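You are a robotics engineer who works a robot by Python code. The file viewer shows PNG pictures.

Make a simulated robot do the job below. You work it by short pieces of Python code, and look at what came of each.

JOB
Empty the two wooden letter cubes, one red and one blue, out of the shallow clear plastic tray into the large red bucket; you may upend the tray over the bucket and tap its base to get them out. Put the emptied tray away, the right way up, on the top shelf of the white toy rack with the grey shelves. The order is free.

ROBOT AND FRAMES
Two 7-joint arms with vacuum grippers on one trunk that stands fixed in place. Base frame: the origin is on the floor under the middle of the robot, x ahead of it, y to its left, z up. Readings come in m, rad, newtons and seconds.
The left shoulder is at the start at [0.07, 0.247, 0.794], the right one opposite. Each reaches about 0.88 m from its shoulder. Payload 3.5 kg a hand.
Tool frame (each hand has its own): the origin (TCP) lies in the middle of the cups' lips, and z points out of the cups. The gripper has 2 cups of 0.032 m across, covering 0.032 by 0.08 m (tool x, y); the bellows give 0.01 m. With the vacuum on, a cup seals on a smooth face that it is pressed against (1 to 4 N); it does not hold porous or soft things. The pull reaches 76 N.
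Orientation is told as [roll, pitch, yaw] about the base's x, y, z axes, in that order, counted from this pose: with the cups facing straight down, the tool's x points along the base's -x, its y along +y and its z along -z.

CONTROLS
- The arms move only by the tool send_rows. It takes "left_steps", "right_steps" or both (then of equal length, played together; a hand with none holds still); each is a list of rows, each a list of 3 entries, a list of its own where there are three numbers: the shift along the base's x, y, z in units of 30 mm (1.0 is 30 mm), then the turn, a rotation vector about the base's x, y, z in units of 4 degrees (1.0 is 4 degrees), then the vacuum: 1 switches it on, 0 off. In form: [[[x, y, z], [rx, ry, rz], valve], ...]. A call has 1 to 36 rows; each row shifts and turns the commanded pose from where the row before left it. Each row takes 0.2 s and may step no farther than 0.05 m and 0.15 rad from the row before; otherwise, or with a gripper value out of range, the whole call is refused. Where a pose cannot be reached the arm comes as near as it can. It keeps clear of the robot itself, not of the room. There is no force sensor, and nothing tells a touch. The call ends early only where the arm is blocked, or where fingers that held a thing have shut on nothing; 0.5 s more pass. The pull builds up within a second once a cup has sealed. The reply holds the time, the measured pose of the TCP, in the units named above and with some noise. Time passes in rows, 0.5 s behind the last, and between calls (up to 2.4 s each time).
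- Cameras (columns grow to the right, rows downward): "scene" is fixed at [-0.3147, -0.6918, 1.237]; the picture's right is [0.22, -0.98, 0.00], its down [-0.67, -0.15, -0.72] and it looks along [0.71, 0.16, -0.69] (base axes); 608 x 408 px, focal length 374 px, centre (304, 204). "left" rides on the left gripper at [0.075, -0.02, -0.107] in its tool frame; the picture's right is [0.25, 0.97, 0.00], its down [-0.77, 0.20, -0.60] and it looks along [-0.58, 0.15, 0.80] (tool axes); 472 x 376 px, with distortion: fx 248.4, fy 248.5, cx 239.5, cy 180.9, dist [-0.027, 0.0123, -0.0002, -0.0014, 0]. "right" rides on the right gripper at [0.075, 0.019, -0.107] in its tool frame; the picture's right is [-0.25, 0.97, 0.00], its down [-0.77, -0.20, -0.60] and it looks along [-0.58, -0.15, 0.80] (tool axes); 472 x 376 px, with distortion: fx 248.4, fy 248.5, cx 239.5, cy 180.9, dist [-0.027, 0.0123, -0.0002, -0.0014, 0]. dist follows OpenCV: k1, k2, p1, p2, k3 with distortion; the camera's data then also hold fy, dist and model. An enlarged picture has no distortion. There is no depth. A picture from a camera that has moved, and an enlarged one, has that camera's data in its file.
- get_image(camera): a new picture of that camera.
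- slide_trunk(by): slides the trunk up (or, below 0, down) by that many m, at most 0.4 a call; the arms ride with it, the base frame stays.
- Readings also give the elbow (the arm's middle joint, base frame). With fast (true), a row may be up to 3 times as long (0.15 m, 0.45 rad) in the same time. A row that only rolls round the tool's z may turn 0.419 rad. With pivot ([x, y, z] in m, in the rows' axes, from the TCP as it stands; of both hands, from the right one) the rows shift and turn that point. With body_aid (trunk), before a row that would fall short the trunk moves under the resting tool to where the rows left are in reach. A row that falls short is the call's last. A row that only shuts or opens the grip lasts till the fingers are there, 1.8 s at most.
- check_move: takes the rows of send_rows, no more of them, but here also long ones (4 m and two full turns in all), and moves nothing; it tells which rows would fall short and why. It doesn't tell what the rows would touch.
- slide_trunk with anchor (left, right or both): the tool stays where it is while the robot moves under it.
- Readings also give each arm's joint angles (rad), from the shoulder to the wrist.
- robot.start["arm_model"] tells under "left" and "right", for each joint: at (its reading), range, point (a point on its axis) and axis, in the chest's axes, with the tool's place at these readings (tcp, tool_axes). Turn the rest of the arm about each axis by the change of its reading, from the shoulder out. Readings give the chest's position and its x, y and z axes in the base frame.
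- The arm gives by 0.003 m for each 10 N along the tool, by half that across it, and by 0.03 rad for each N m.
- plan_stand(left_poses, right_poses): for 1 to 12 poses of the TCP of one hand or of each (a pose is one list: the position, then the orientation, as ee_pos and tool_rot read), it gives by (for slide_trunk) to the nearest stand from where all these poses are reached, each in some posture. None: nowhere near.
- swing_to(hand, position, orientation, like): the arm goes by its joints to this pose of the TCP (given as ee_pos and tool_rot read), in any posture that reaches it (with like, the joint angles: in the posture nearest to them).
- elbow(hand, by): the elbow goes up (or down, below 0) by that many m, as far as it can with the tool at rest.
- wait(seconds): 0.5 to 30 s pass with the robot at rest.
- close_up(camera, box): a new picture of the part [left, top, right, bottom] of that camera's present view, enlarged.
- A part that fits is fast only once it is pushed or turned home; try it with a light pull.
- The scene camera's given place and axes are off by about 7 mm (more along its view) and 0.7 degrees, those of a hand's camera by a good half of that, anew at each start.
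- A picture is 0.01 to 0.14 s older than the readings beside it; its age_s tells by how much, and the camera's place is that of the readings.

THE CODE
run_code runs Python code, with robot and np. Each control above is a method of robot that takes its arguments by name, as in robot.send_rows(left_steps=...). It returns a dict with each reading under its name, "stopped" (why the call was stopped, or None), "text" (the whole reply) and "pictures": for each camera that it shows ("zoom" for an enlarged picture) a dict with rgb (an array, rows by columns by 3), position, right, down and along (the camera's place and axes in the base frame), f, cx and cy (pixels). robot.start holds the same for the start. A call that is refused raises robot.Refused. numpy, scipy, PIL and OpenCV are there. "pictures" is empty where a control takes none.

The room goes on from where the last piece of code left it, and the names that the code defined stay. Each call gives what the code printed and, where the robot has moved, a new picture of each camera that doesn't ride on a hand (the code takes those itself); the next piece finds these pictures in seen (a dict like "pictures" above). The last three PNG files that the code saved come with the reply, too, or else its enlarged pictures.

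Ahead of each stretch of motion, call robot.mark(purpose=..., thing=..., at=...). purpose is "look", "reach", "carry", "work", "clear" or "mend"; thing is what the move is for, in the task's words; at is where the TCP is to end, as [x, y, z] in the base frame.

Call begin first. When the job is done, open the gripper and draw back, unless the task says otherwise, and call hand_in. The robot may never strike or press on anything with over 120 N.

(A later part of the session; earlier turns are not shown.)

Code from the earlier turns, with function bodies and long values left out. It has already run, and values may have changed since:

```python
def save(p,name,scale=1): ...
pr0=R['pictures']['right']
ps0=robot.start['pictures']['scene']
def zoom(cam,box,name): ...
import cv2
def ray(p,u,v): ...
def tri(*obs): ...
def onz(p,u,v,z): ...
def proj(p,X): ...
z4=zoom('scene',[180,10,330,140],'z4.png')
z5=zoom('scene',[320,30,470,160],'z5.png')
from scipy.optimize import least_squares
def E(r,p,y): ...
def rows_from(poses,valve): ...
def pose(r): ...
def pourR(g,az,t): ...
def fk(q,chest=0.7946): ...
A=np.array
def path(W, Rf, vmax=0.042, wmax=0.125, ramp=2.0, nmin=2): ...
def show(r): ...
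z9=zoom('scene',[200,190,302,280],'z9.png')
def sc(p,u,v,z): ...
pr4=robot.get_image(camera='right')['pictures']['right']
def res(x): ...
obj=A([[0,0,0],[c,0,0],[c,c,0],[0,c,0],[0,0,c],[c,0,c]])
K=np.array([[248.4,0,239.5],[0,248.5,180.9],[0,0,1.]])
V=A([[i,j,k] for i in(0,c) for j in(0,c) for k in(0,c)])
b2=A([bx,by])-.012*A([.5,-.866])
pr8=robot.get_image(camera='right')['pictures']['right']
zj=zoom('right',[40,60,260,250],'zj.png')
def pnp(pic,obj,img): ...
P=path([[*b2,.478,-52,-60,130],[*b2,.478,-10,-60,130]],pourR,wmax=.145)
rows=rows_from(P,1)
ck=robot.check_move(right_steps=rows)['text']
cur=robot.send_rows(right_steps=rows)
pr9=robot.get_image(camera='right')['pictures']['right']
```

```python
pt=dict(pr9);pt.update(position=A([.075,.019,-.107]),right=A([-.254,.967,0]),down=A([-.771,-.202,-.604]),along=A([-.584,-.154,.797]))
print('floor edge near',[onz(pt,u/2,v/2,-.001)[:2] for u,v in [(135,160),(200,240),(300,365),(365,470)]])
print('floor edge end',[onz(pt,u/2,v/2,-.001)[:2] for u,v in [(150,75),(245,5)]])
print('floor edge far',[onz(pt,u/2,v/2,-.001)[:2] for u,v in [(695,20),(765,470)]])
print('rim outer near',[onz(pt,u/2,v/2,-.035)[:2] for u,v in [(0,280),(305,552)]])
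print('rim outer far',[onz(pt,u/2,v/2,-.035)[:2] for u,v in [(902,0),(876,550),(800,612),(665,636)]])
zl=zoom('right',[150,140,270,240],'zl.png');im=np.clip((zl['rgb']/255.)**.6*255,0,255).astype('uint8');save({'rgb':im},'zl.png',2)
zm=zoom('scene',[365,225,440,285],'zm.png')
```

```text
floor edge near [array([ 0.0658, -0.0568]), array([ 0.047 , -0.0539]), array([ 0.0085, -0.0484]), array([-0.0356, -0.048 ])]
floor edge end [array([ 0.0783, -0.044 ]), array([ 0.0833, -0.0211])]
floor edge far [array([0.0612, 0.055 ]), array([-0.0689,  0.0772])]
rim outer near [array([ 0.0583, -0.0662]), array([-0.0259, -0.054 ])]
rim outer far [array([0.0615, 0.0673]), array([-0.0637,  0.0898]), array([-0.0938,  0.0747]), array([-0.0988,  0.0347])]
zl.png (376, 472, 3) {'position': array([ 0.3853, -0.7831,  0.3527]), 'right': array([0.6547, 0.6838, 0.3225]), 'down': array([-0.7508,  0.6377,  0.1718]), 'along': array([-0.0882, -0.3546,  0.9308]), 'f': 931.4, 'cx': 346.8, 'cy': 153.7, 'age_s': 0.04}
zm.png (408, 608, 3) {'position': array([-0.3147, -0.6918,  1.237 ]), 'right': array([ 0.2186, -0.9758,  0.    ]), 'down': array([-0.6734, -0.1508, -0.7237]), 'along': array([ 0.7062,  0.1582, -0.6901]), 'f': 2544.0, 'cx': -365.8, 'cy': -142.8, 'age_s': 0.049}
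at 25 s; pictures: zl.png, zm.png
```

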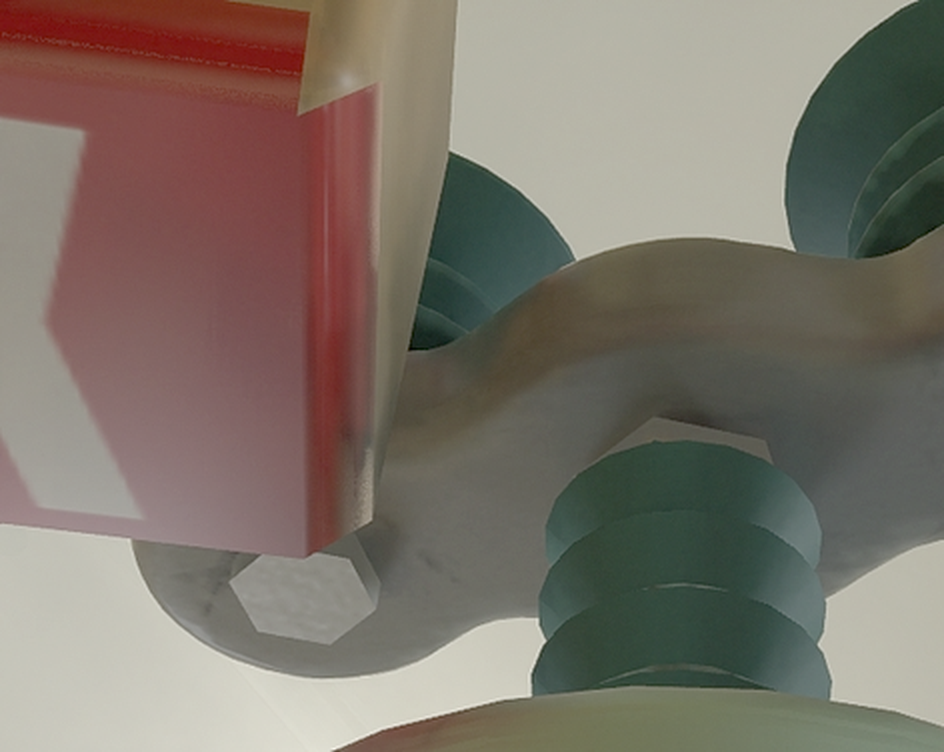

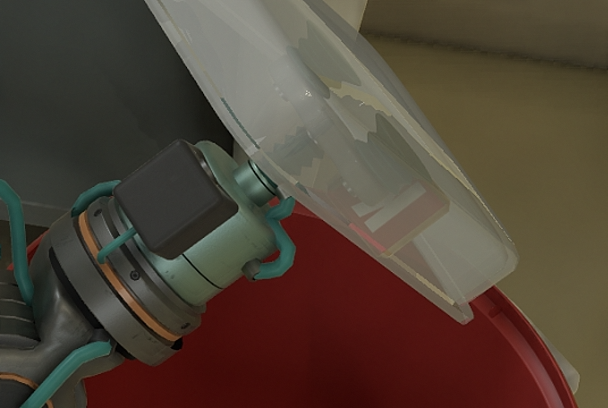

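```python
st=A([sc(z9,*uv,.32)[:2] for uv in [(29,260),(60,180),(130,115),(200,94),(400,140),(380,345),(300,388),(200,400),(100,370),(45,310)]])
s=least_squares(lambda x:np.hypot(*(st-x[:2]).T)-x[2],[.38,-.3,.15]);print('stool',s.x)
W=[[*b2,.478,-10,-60,130],[*b2,.43,-10,-60,92],[.378,-.80,.415,-10,-60,60],[.38,-.56,.395,-10,-60,16],[.38,-.39,.365,-10,-60,0],[.38,-.345,.342,-10,-60,0]]
P=path(W,pourR,vmax=.042,wmax=.135)
Rs=pourR(-10,-60,0)
P+=[(A([.38,-.345,z]),Rs) for z in (.332,.3255,.3255)]
rows=rows_from(P,[1]*(len(P)-2)+[0]);ck=robot.check_move(right_steps=rows)['text'];print(len(rows),ck)
assert ck.startswith('every') and np.hypot(*(s.x[:2]-[.38,-.37]))<s.x[2]-.05
robot.mark(purpose='mend',thing='shallow clear plastic tray with the red cube caught at a cup',at=[.38,-.345,.3255])
cur=robot.send_rows(right_steps=rows);show(cur)
pr10=robot.get_image(camera='right')['pictures']['right'];save(pr10,'r.png',2)
zh=zoom('scene',[195,190,307,280],'zh.png')
```

```text
stool [ 0.40173442 -0.30916748  0.14402138]
26 every row is in reach
{'stopped': None, 'time_s': 30.8, 'right_ee_pos': [0.3782, -0.3455, 0.3244], 'right_tool_rot': [0.002, -0.002, -1.224], 'right_joint angles': [1.714, -0.091, -0.469, 1.983, -0.489, 0.225, 1.124], 'right_elbow': [0.4266, -0.2297, 0.819], 'chest position': [-0.0001, 0.0009, 0.7944]}
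zh.png (408, 608, 3) {'position': array([-0.3147, -0.6918,  1.237 ]), 'right': array([ 0.2186, -0.9758,  0.    ]), 'down': array([-0.6734, -0.1508, -0.7237]), 'along': array([ 0.7062,  0.1582, -0.6901]), 'f': 1696.0, 'cx': 544.3, 'cy': 63.5, 'age_s': 0.047}
at 31 s; pictures: scene, r.png, zh.png
```

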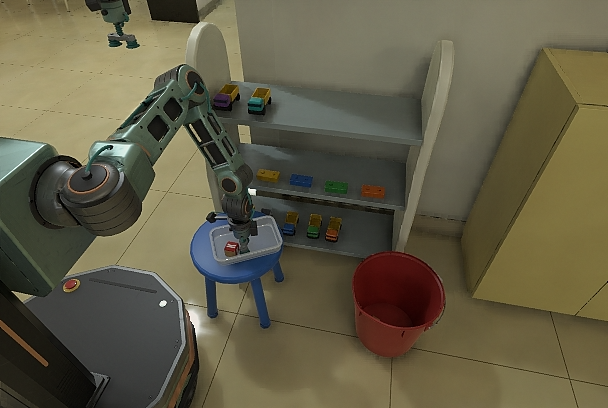

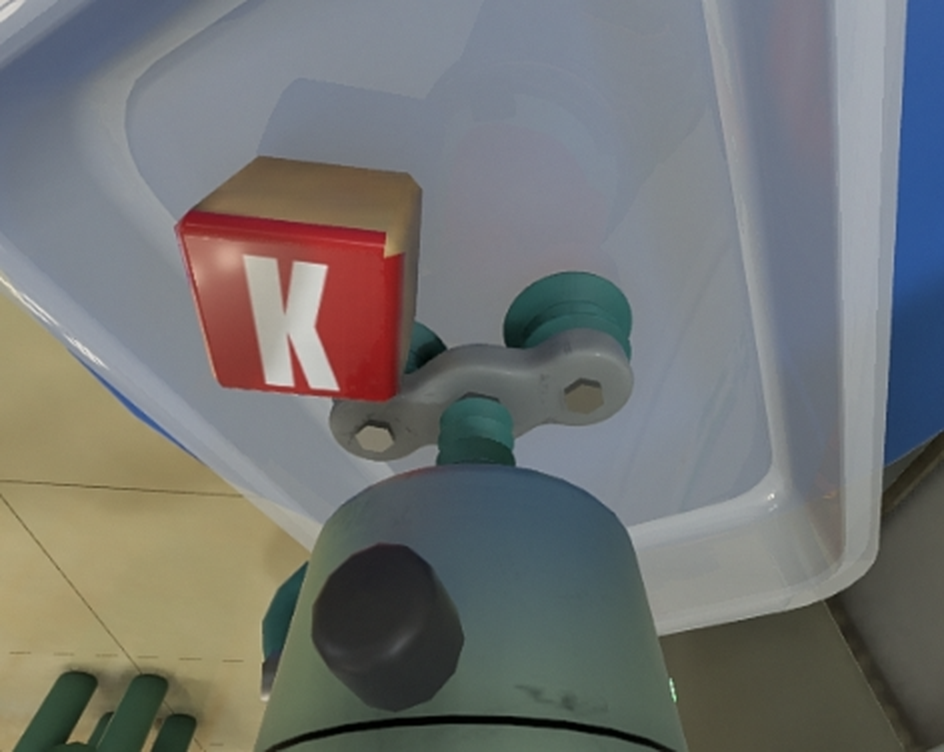

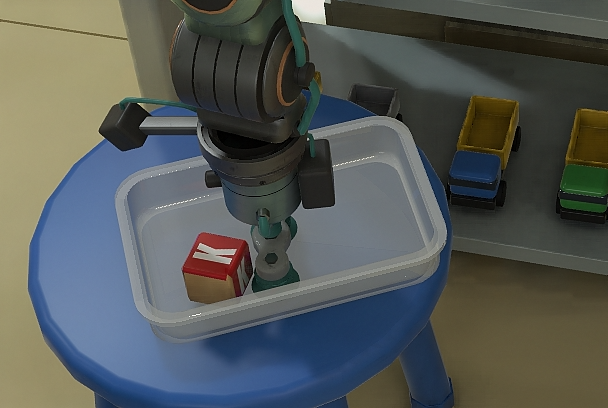

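```python
g2=A([.399,-.366])
for az in (-60,-70,-80):
  for gg in (-10,):
    P=[(A([.38,-.345,.3255]),Rs),(A([*g2,.324]),Rs),(A([*g2,.36]),Rs),(A([.39,-.56,.39]),pourR(gg,az,3)),(A([.378,-.80,.405]),pourR(gg,az,20)),(A([*b2,.41]),pourR(gg,az,50)),(A([*b2,.43]),pourR(gg,az,92)),(A([*b2,.478]),pourR(gg,az,130)),
       (A([*b2,.48]),pourR(gg-5,az,90)),(A([.38,-.78,.53]),pourR(gg-20,az,40)),(A([.43,-.60,.68]),E(0,0,-100)),(A([.69,-.515,.68]),E(0,0,-100)),(A([.69,-.515,.64]),E(0,0,-100)),(A([.68,-.515,.71]),E(0,0,-100)),(A([.52,-.48,.76]),E(0,0,-100))]
    print(az,gg,robot.check_move(right_steps=rows_from(P,0))['text'])
```

```text
-60 -10 every row is in reach
-70 -10 every row is in reach
-80 -10 every row is in reach
at 31 s; pictures: scene
```

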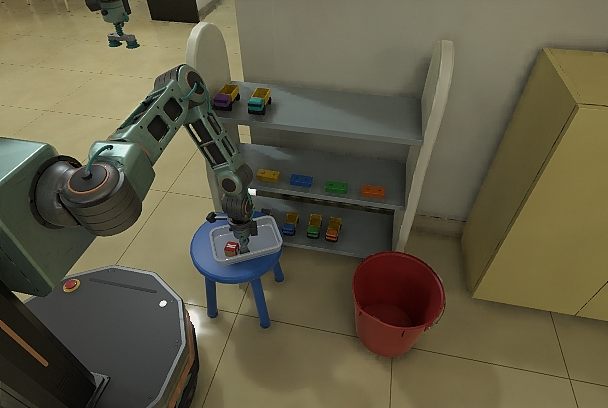

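```python
g1=A([.38,-.345])
P=[(A([*(g1+(g2-g1)*f),z]),Rs) for f,z in [(0,.3255),(.05,.335),(.5,.340),(.97,.335),(1,.327),(1,.3225)]]
robot.mark(purpose='mend',thing='grip the tray anew, away from the red cube',at=[*map(float,g2),.3225])
cur=robot.send_rows(right_steps=rows_from(P,[0,0,0,1,1]));show(cur)
pr11=robot.get_image(camera='right')['pictures']['right'];save(pr11,'r.png',2)
zh=zoom('scene',[195,190,307,280],'zh.png')
```

```text
{'stopped': None, 'time_s': 32.1, 'right_ee_pos': [0.3978, -0.3669, 0.3241], 'right_tool_rot': [-0.001, -0.003, -1.225], 'right_joint angles': [1.712, -0.042, -0.494, 1.906, -0.501, 0.154, 1.108], 'right_elbow': [0.4262, -0.2478, 0.8182], 'chest position': [-0.0004, -0.0, 0.7926]}
zh.png (408, 608, 3) {'position': array([-0.3147, -0.6918,  1.237 ]), 'right': array([ 0.2186, -0.9758,  0.    ]), 'down': array([-0.6734, -0.1508, -0.7237]), 'along': array([ 0.7062,  0.1582, -0.6901]), 'f': 1696.0, 'cx': 544.3, 'cy': 63.5, 'age_s': 0.017}
at 32 s; pictures: scene, r.png, zh.png
```

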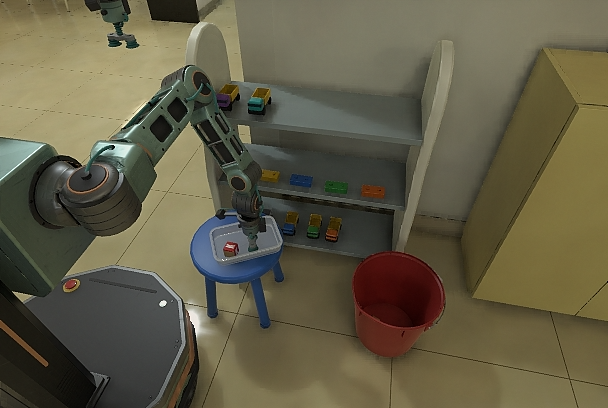

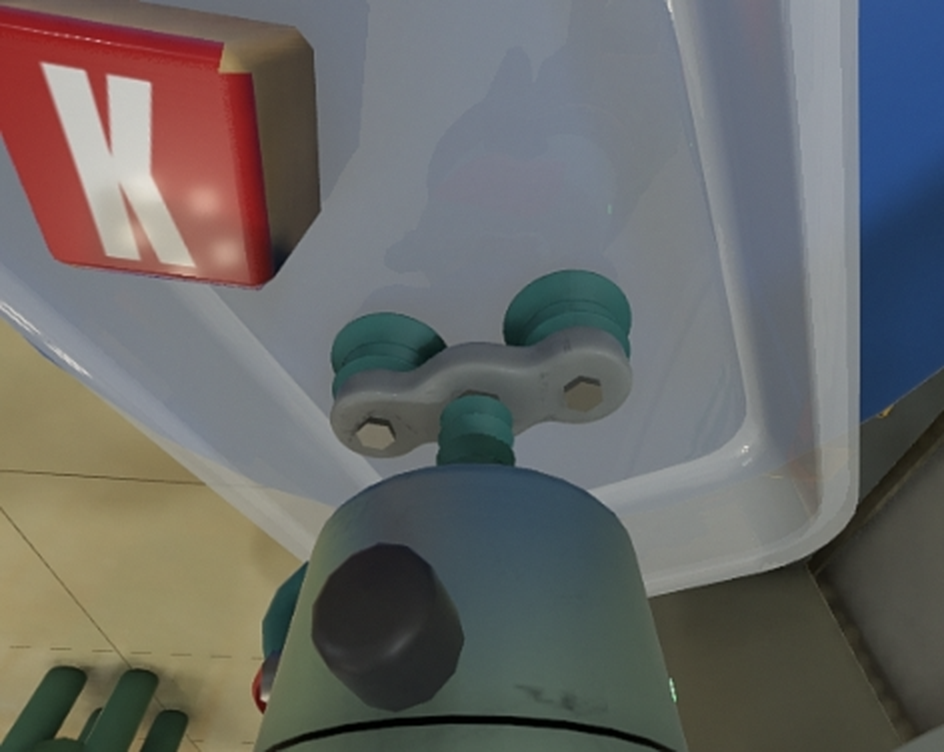

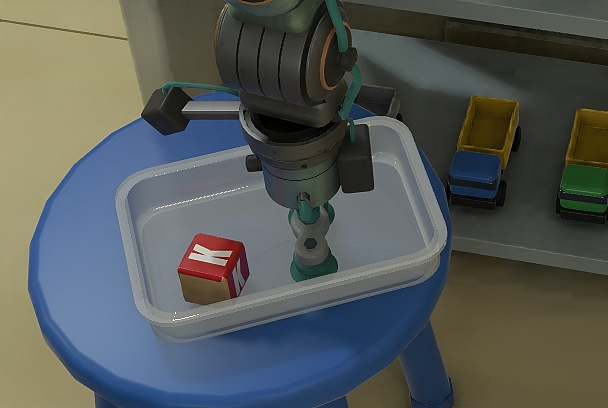

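```python
bc=A([.3746,-.826]);u=A([.47,-.883])
P1=path([[*g2,.3225,-10,-60,0],[*g2,.345,-10,-60,0],[.398,-.385,.372,-10,-60,0]],pourR,vmax=.025)
W=[[.398,-.385,.372,-10,-60,0],[.39,-.58,.40,-7,-62,0],[.383,-.815,.415,-3,-62,14],[*(bc+.04*u),.42,-2,-62,42],[*(bc+.025*u),.43,-8,-62,92],[*(bc-.005*u),.478,-10,-62,131]]
P2=path(W,pourR,vmax=.042,wmax=.125)
ck=robot.check_move(right_steps=rows_from(P1+P2[1:],1))['text'];print(len(P1),len(P2),ck)
assert ck.startswith('every')
robot.mark(purpose='carry',thing='shallow clear plastic tray',at=[*map(float,bc),.42])
cur=robot.send_rows(right_steps=rows_from(P1,1));show(cur)
pr12=robot.get_image(camera='right')['pictures']['right']
def red(p):
    a=p['rgb'][:170,:200].astype(float);return (a[...,0]>1.8*a[...,1])&(a[...,0]>1.8*a[...,2])&(a[...,0]>50)
iou=(red(pr11)&red(pr12)).sum()/(red(pr11)|red(pr12)).sum();print('iou',iou)
if iou>.7:
    robot.mark(purpose='work',thing='upend the tray over the large red bucket',at=[*map(float,bc-.005*u),.478])
    cur=robot.send_rows(right_steps=rows_from(P2,1));show(cur)
pr13=robot.get_image(camera='right')['pictures']['right'];save(pr13,'r.png',2)
zh=zoom('scene',[310,200,470,360],'zh.png')
```

```text
6 30 every row is in reach
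{'stopped': None, 'time_s': 33.4, 'right_ee_pos': [0.3994, -0.3865, 0.3722], 'right_tool_rot': [-0.001, -0.001, -1.225], 'right_joint angles': [1.824, -0.03, -0.565, 1.984, -0.555, 0.098, 1.035], 'right_elbow': [0.4222, -0.2529, 0.8575], 'chest position': [-0.0007, -0.0007, 0.7942]}
iou 0.9432701785127587
{'stopped': None, 'time_s': 39.7, 'right_ee_pos': [0.3714, -0.8226, 0.4762], 'right_tool_rot': [2.951, -0.84, 2.313], 'right_joint angles': [0.752, 0.843, 0.796, 0.433, 0.71, 1.681, 0.794], 'right_elbow': [0.2277, -0.4982, 0.5953], 'chest position': [-0.0005, -0.0011, 0.7938]}
zh.png (408, 608, 3) {'position': array([-0.3147, -0.6918,  1.237 ]), 'right': array([ 0.2186, -0.9758,  0.    ]), 'down': array([-0.6734, -0.1508, -0.7237]), 'along': array([ 0.7062,  0.1582, -0.6901]), 'f': 954.0, 'cx': 84.7, 'cy': 10.2, 'age_s': 0.037}
at 40 s; pictures: scene, r.png, zh.png
```

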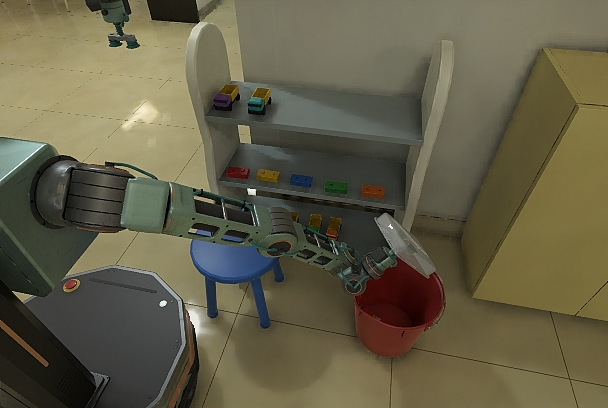

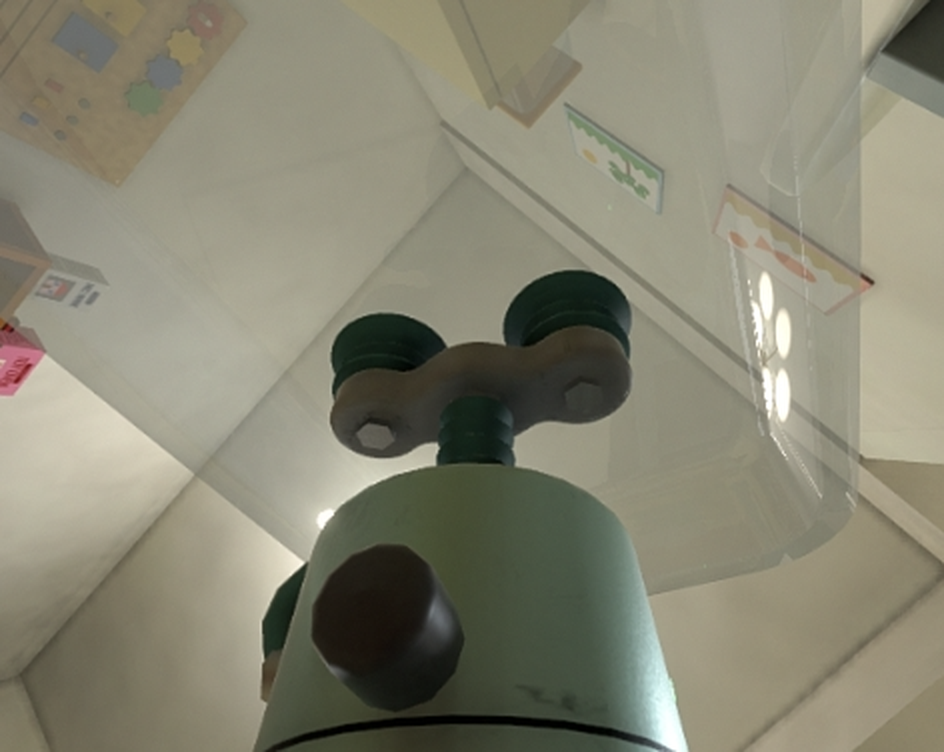

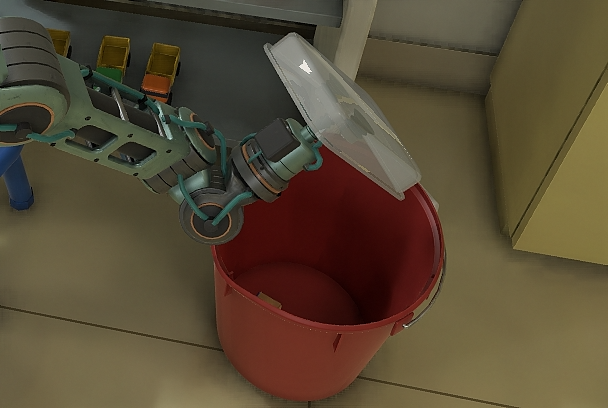

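```python
zm=zoom('scene',[345,215,450,300],'zm.png')
e=bc-.005*u
W=[[*e,.478,-10,-62,131],[*e,.485,-16,-62,90],[.382,-.79,.545,-29,-62,42],[.405,-.715,.645,-38.5,-62,0]]
P=path(W,pourR,vmax=.042,wmax=.14)
Rf=E(0,0,-100.5)
ck=robot.check_move(right_steps=rows_from(P+[(A([.49,-.63,.685]),Rf),(A([.685,-.52,.675]),Rf),(A([.685,-.52,.635]),Rf)],1))['text'];print(len(P),ck)
assert ck.startswith('every')
robot.mark(purpose='carry',thing='emptied tray to the top shelf',at=[.685,-.52,.645])
cur=robot.send_rows(right_steps=rows_from(P,1));show(cur)
pr14=robot.get_image(camera='right')['pictures']['right'];save(pr14,'r.png',2)
q=proj(pr14,[*bc,.02])[0];print(q)
zn=zoom('right',[int(max(0,q[0]-70)),int(max(0,q[1]-55)),int(q[0]+70),int(q[1]+55)],'zn.png')
```

```text
zm.png (408, 608, 3) {'position': array([-0.3147, -0.6918,  1.237 ]), 'right': array([ 0.2186, -0.9758,  0.    ]), 'down': array([-0.6734, -0.1508, -0.7237]), 'along': array([ 0.7062,  0.1582, -0.6901]), 'f': 1795.7, 'cx': -144.8, 'cy': -52.8, 'age_s': 0.037}
20 every row is in reach
{'stopped': None, 'time_s': 44.4, 'right_ee_pos': [0.4051, -0.7158, 0.6441], 'right_tool_rot': [-0.003, -0.003, -1.748], 'right_joint angles': [2.244, 0.546, -1.173, 1.218, -0.998, -0.789, 1.436], 'right_elbow': [0.3021, -0.4561, 0.9679], 'chest position': [0.0009, 0.0012, 0.7926]}
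[246.99692558  77.05521205]
zn.png (376, 472, 3) {'position': array([ 0.436, -0.645,  0.752]), 'right': array([ 0.9074, -0.4203, -0.0013]), 'down': array([-0.3335, -0.722 ,  0.6063]), 'along': array([-0.2557, -0.5497, -0.7953]), 'f': 828.7, 'cx': 213.1, 'cy': 537.6, 'age_s': 0.022}
at 44 s; pictures: scene, zm.png, r.png, zn.png
```

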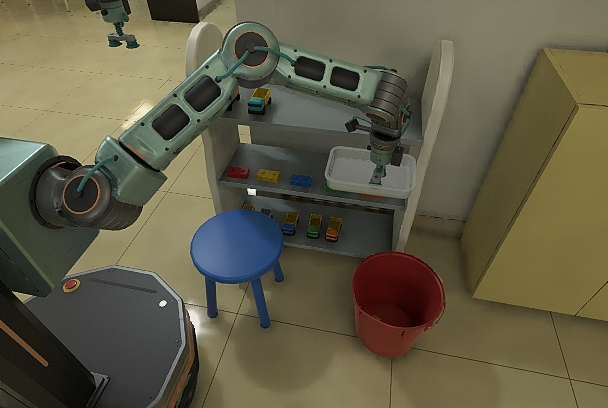

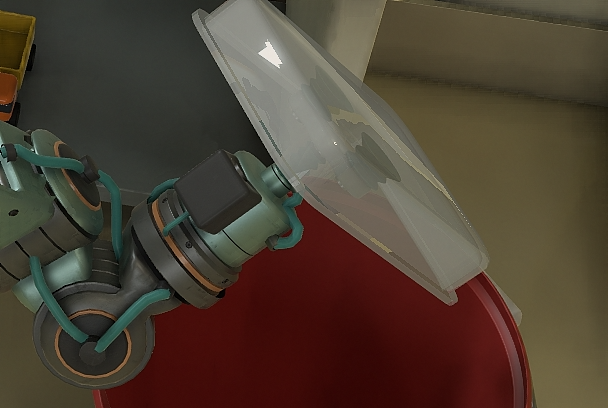

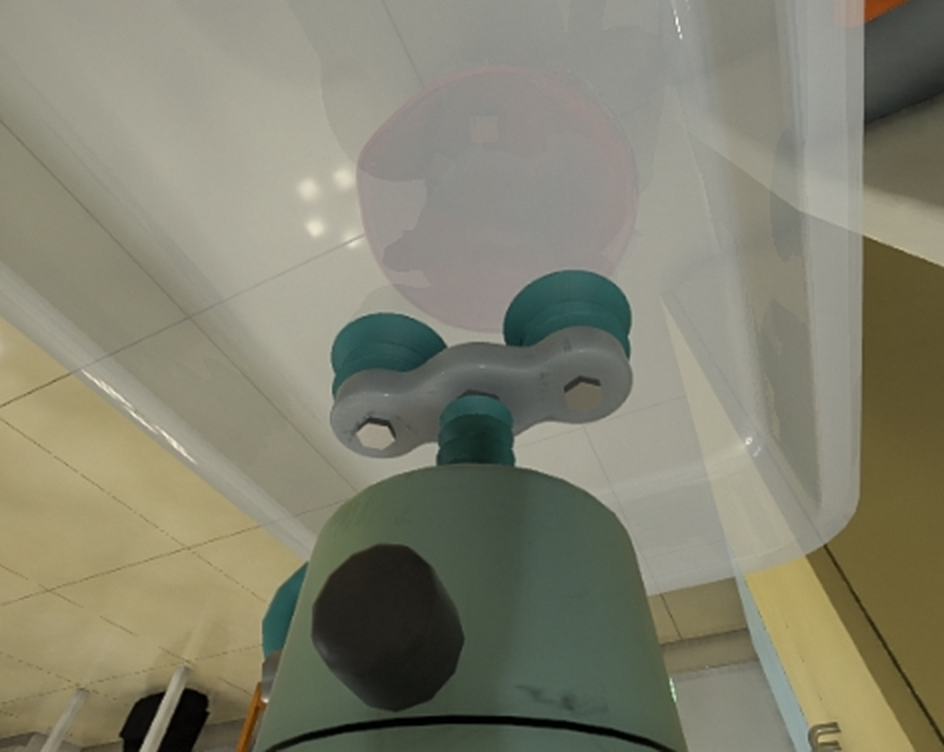

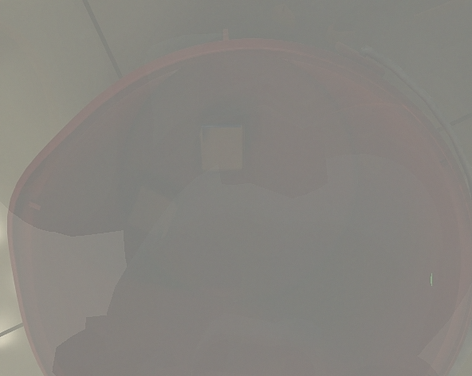

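```python
box=[int(q[0]-70),int(q[1]-45),int(q[0]+70),int(q[1]+65)]
ims=[robot.close_up(camera='right',box=box)['pictures']['zoom'] for _ in range(8)]
a=np.mean([i['rgb'].astype(float) for i in ims],0);print(np.std([i['rgb'].astype(float) for i in ims],0).mean())
a=cv2.GaussianBlur(a,(0,0),1)
roi=a[60:320,100:400].reshape(-1,3)
o1=np.clip((a-roi.mean(0))*9+120,0,255).astype('uint8')
ch=a-a.mean(2,keepdims=True);o2=np.clip((ch-ch[60:320,100:400].reshape(-1,3).mean(0))*25+128,0,255).astype('uint8')
save({'rgb':o1},'o1.png',2);save({'rgb':o2},'o2.png',2)
zk=zoom('scene',[360,290,420,335],'zk.png')
print(sc(zk,185,248,.04),onz(zn,222,147,.04))
```

```text
5.351239931354055
zk.png (408, 608, 3) {'position': array([-0.3147, -0.6918,  1.237 ]), 'right': array([ 0.2186, -0.9758,  0.    ]), 'down': array([-0.6734, -0.1508, -0.7237]), 'along': array([ 0.7062,  0.1582, -0.6901]), 'f': 3391.9, 'cx': -475.7, 'cy': -779.7, 'age_s': 0.031}
[ 0.395  -0.7941  0.04  ] [ 0.3775 -0.7859  0.04  ]
at 44 s; pictures: o1.png, o2.png, zk.png
```

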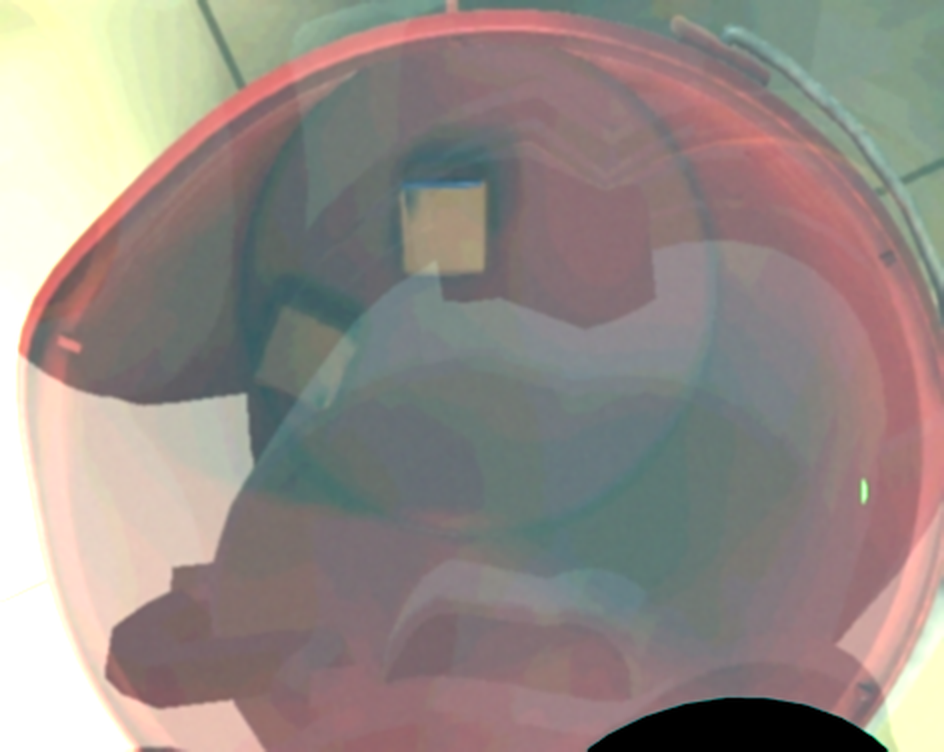

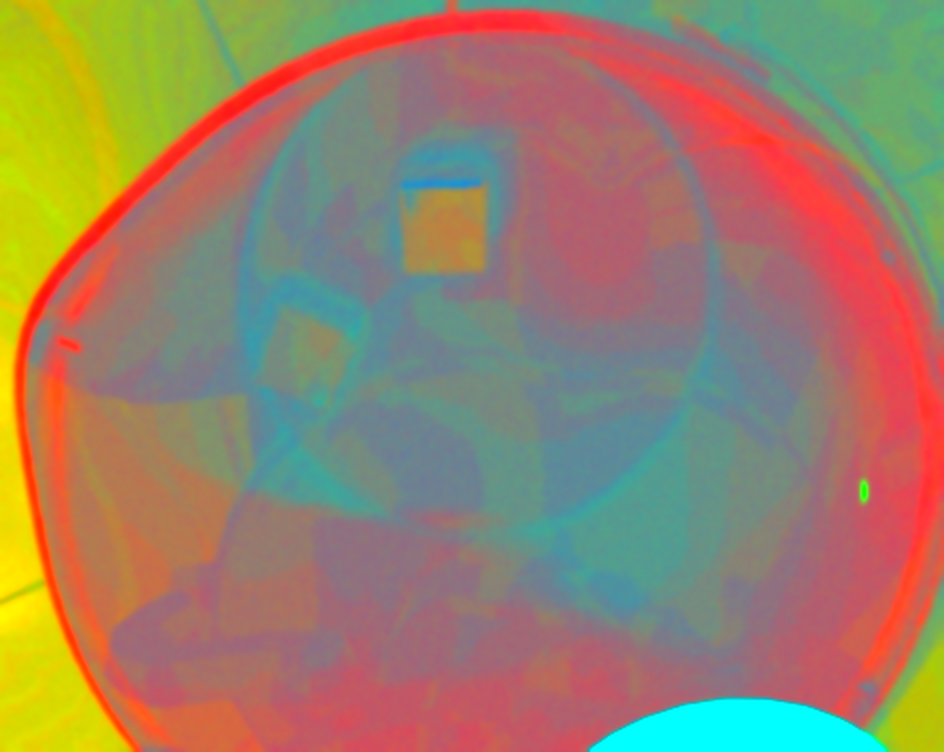

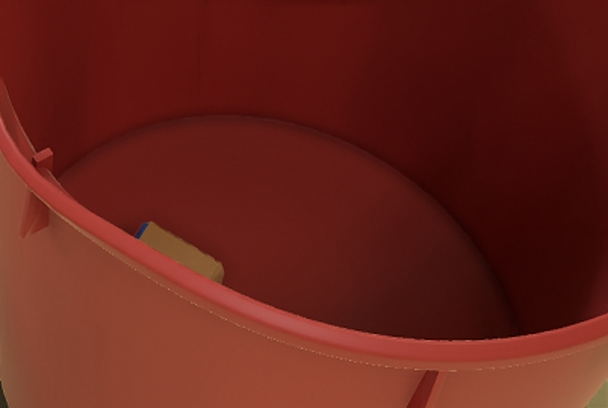

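```python
offn=A([0.0002,0.006])
def so(p,u,v): return (p,*(A([u,v])+offn*p['f']))
za1=zoom('right',[60,180,180,260],'a1.png')
za2=zoom('left',[0,40,160,220],'a2.png')
za3=zoom('scene',[200,70,300,140],'a3.png')
za4=zoom('scene',[315,115,435,205],'a4.png')
save({'rgb':np.hstack([pr0['rgb'][175:255,60:170],pr0['rgb'][115:195,362:472]])},'a5.png',5)
print(tri(so(z5,388,346),(pr0,83,216)),tri(so(z4,149,331),(pr0,471,135)))
```

```text
a1.png (376, 472, 3) {'position': array([ 0.436, -0.645,  0.752]), 'right': array([ 0.9074, -0.4203, -0.0013]), 'down': array([-0.3335, -0.722 ,  0.6063]), 'along': array([-0.2557, -0.5497, -0.7953]), 'f': 963.9, 'cx': 702.8, 'cy': 34.8, 'age_s': 0.022}
a2.png (376, 472, 3) {'position': array([ 0.4326, -0.0739,  0.9854]), 'right': array([-0.254 ,  0.9672,  0.    ]), 'down': array([0.7709, 0.2025, 0.6039]), 'along': array([ 0.5841,  0.1535, -0.797 ]), 'f': 513.6, 'cx': 518.7, 'cy': 294.3, 'age_s': 0.027}
a3.png (408, 608, 3) {'position': array([-0.3147, -0.6918,  1.237 ]), 'right': array([ 0.2186, -0.9758,  0.    ]), 'down': array([-0.6734, -0.1508, -0.7237]), 'along': array([ 0.7062,  0.1582, -0.6901]), 'f': 2180.5, 'cx': 618.7, 'cy': 781.0, 'age_s': 0.031}
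a4.png (408, 608, 3) {'position': array([-0.3147, -0.6918,  1.237 ]), 'right': array([ 0.2186, -0.9758,  0.    ]), 'down': array([-0.6734, -0.1508, -0.7237]), 'along': array([ 0.7062,  0.1582, -0.6901]), 'f': 1696.0, 'cx': -17.9, 'cy': 403.5, 'age_s': 0.031}
(array([ 0.6012, -0.8195,  0.6436]), [0.0026, 0.0026]) (array([ 0.6051, -0.1802,  0.6362]), [0.0035, 0.0035])
at 44 s; pictures: a3.png, a4.png, a5.png
```

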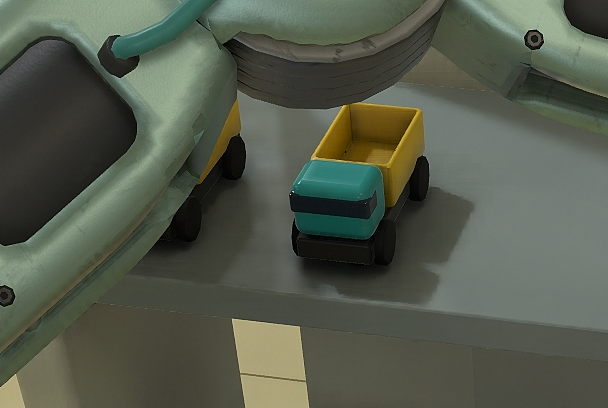

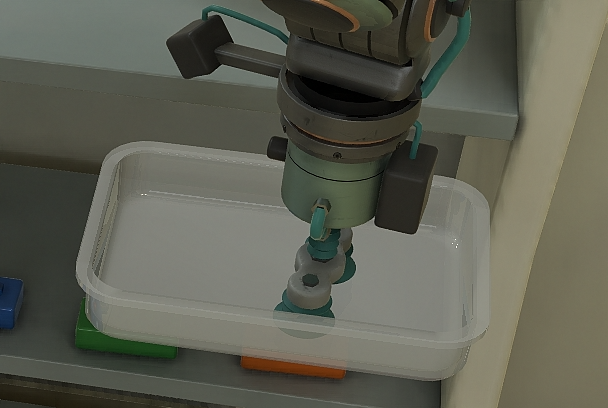

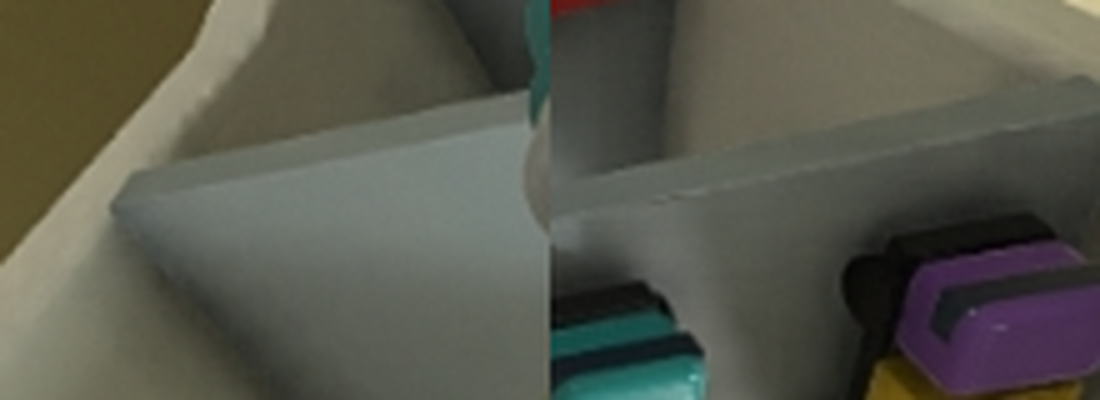

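View /workdir/runs/start0/a2.png

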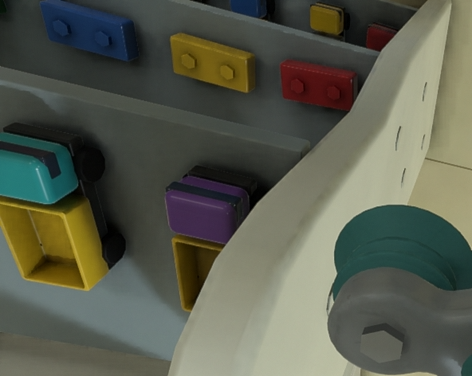

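```python
ob=[so(za3,130,279),so(za3,608,326),so(za4,0,56),so(za4,518,115),(pr0,86,215.6),(pr0,164,199.2),(pr0,382,155.6),(pr0,470,138.4),(za2,0,79),(za2,305,151)]
for z in (.63,.64,.65): print(z,[onz(*o,z)[0] for o in ob])
print('truck bed',tri(so(za3,421,109),(pr0,722/2,472/2),(za2,24,281)),tri(so(za3,344,102),(pr0,776/2,463/2),(za2,89,291)))
print('truck wheels',onz(*so(za3,395,255),.645),onz(*so(za3,428,195),.645))
print('cup',proj(za4,[.4051-.0236,-.7158+.0043,.6441]),so(za4,304,318)[1:])
print('tray rim',[onz(*so(za4,*uv),.644+.034)[:2]-[.4051,-.7158] for uv in [(135,141),(460,180),(490,215),(489,310),(455,344),(110,304),(76,270),(103,165)]])
```

```text
0.63 [np.float64(0.6148), np.float64(0.6254), np.float64(0.6216), np.float64(0.6264), np.float64(0.6092), np.float64(0.6086), np.float64(0.6117), np.float64(0.6137), np.float64(0.6077), np.float64(0.6073)]
0.64 [np.float64(0.5995), np.float64(0.6099), np.float64(0.6062), np.float64(0.6109), np.float64(0.6017), np.float64(0.6011), np.float64(0.6042), np.float64(0.6061), np.float64(0.6028), np.float64(0.6024)]
0.65 [np.float64(0.5841), np.float64(0.5944), np.float64(0.5908), np.float64(0.5954), np.float64(0.5942), np.float64(0.5936), np.float64(0.5966), np.float64(0.5984), np.float64(0.5979), np.float64(0.5975)]
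truck bed (array([ 0.7203, -0.3539,  0.6909]), [0.0024, 0.002, 0.004]) (array([ 0.7186, -0.312 ,  0.6913]), [0.0028, 0.0014, 0.0035])
truck wheels [ 0.6444 -0.3575  0.645 ] [ 0.7084 -0.3567  0.645 ]
cup [[305.94501966 334.03412561]] (np.float64(304.3392), np.float64(328.176))
tray rim [array([0.0731, 0.1127]), array([ 0.0757, -0.0674]), array([ 0.0472, -0.0838]), array([-0.0326, -0.0838]), array([-0.0624, -0.0677]), array([-0.0697,  0.1032]), array([-0.0469,  0.1248]), array([0.0465, 0.1266])]
at 44 s; pictures: none, as the robot has not moved
```

```python
T=[.688,-.525]
W=[[.405,-.715,.645,0,0,-100.5],[.49,-.635,.685,0,0,-101],[.65,-.535,.683,0,0,-102],[*T,.657,0,0,-102]]
Rf=E(0,0,-102)
P=path(W,E,vmax=.04)+[(A([*T,z]),Rf) for z in (.648,.642)]
rows=rows_from(P,1);ck=robot.check_move(right_steps=rows)['text'];print(len(rows),ck)
assert ck.startswith('every')
robot.mark(purpose='carry',thing='emptied tray to the top shelf',at=[*T,.642])
cur=robot.send_rows(right_steps=rows);show(cur)
pr15=robot.get_image(camera='right')['pictures']['right'];save(pr15,'r.png',2);print(pr15['position'])
zh=zoom('scene',[240,70,370,155],'zh.png')
```

```text
14 every row is in reach
{'stopped': None, 'time_s': 47.5, 'right_ee_pos': [0.6881, -0.5249, 0.6437], 'right_tool_rot': [0.002, -0.002, -1.777], 'right_joint angles': [1.852, 0.449, -0.218, 0.401, -0.543, -1.4, 1.826], 'right_elbow': [0.3843, -0.4059, 0.8552], 'chest position': [0.0001, 0.0006, 0.7933]}
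[ 0.7214 -0.4548  0.7503]
zh.png (408, 608, 3) {'position': array([-0.3147, -0.6918,  1.237 ]), 'right': array([ 0.2186, -0.9758,  0.    ]), 'down': array([-0.6734, -0.1508, -0.7237]), 'along': array([ 0.7062,  0.1582, -0.6901]), 'f': 1749.7, 'cx': 299.3, 'cy': 631.9, 'age_s': 0.022}
at 48 s; pictures: scene, r.png, zh.png
```

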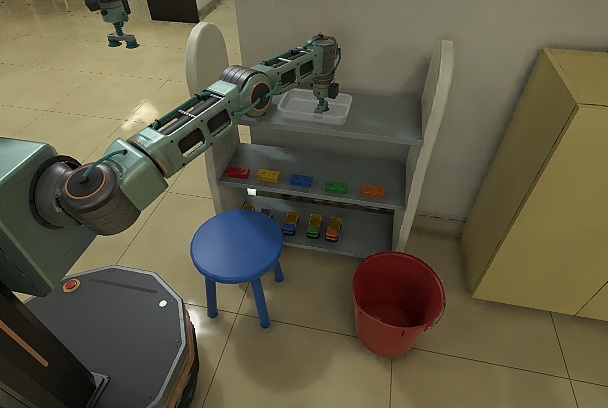

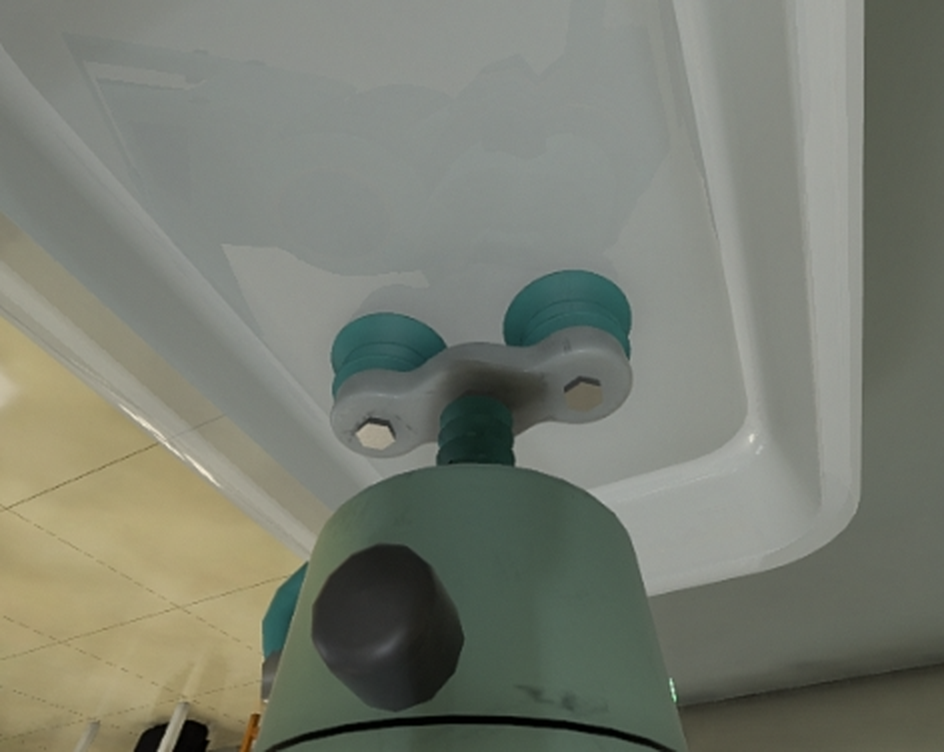

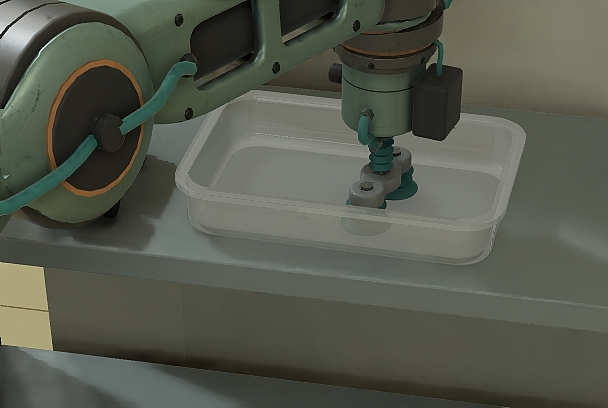

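```python
P=[(A([*T,.642]),Rf)]*2+path([[*T,.642,0,0,-102],[.682,-.524,.695,0,0,-102],[.62,-.51,.75,0,0,-102],[.52,-.49,.79,0,0,-102]],E,vmax=.04)
rows=rows_from(P,0);ck=robot.check_move(right_steps=rows)['text'];print(len(rows),ck)
assert ck.startswith('every')
robot.mark(purpose='clear',thing='emptied tray on the top shelf',at=[.52,-.49,.79])
cur=robot.send_rows(right_steps=rows);show(cur)
pr16=robot.get_image(camera='right')['pictures']['right'];save(pr16,'r.png',2)
zh=zoom('scene',[200,60,370,165],'zh.png')
ps1=robot.get_image(camera='scene')['pictures']['scene']
save({'rgb':np.hstack([ps0['rgb'][60:370,180:460],ps1['rgb'][60:370,180:460]])},'cmp.png',2)
```

```text
11 every row is in reach
{'stopped': None, 'time_s': 50.6, 'right_ee_pos': [0.5206, -0.4893, 0.7897], 'right_tool_rot': [0.002, -0.001, -1.78], 'right_joint angles': [2.471, 0.058, -0.955, 1.398, -1.079, -0.993, 1.927], 'right_elbow': [0.3042, -0.2933, 1.0621], 'chest position': [0.0006, 0.0001, 0.7934]}
zh.png (408, 608, 3) {'position': array([-0.3147, -0.6918,  1.237 ]), 'right': array([ 0.2186, -0.9758,  0.    ]), 'down': array([-0.6734, -0.1508, -0.7237]), 'along': array([ 0.7062,  0.1582, -0.6901]), 'f': 1338.0, 'cx': 372.0, 'cy': 531.2, 'age_s': 0.03}
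at 51 s; pictures: scene, r.png, zh.png, cmp.png
```

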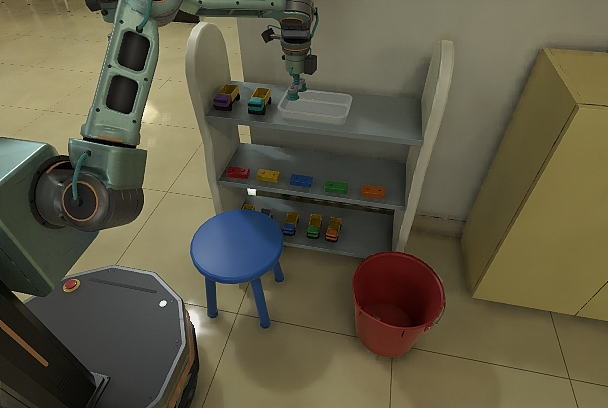

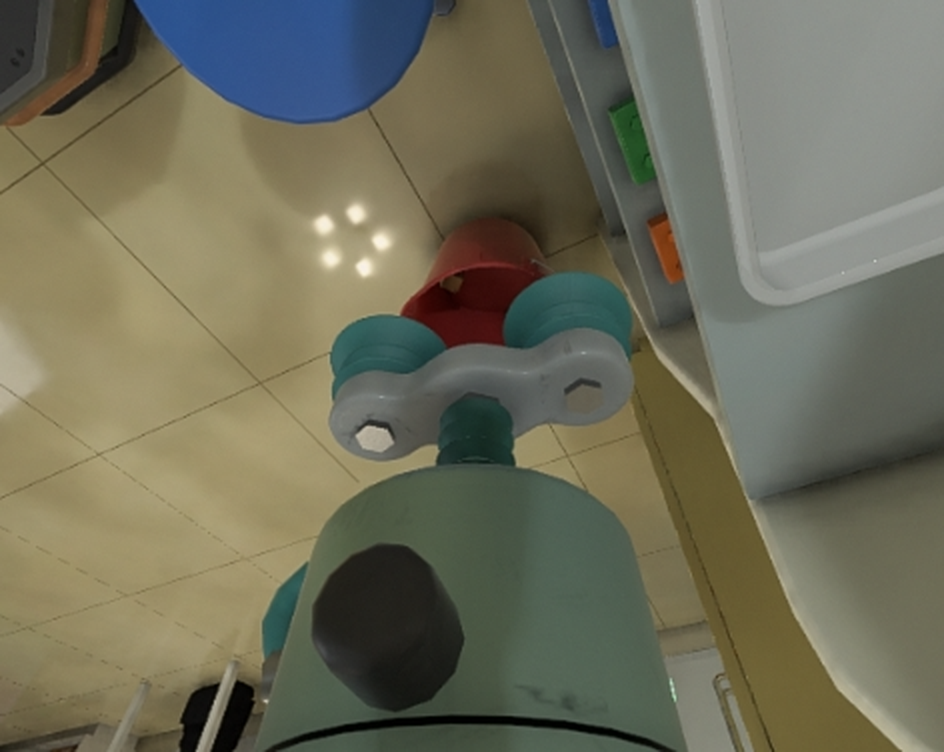

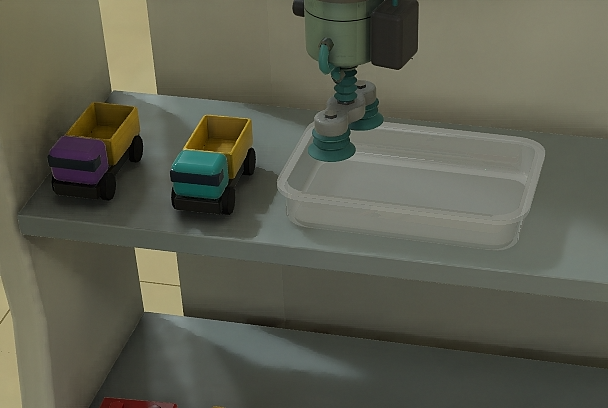

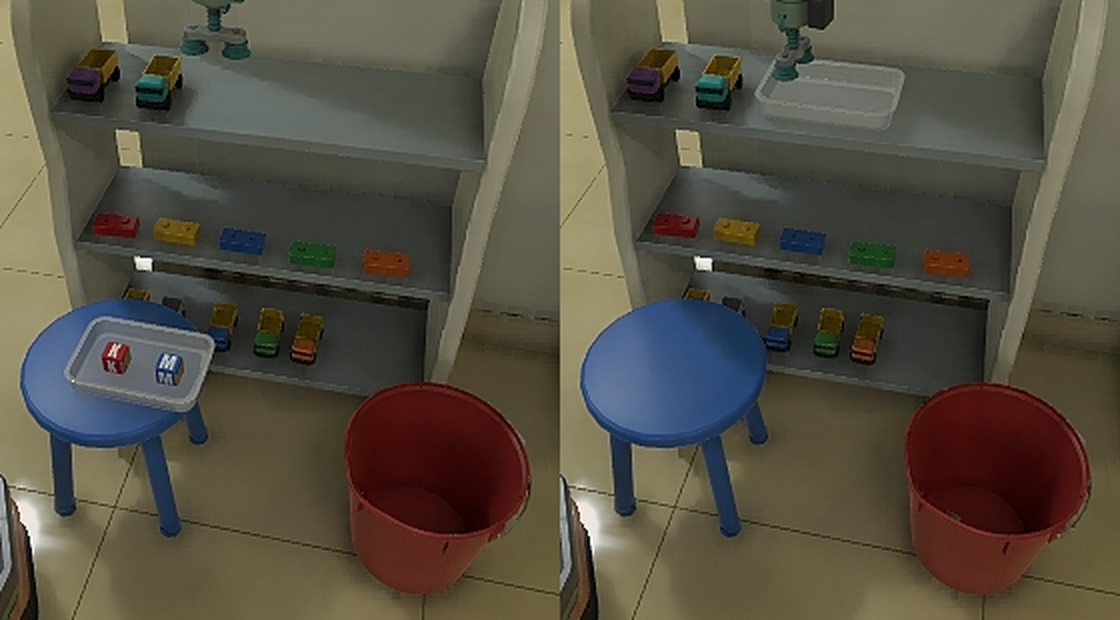

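Request:
hand_in()

```text
Handed in.
```

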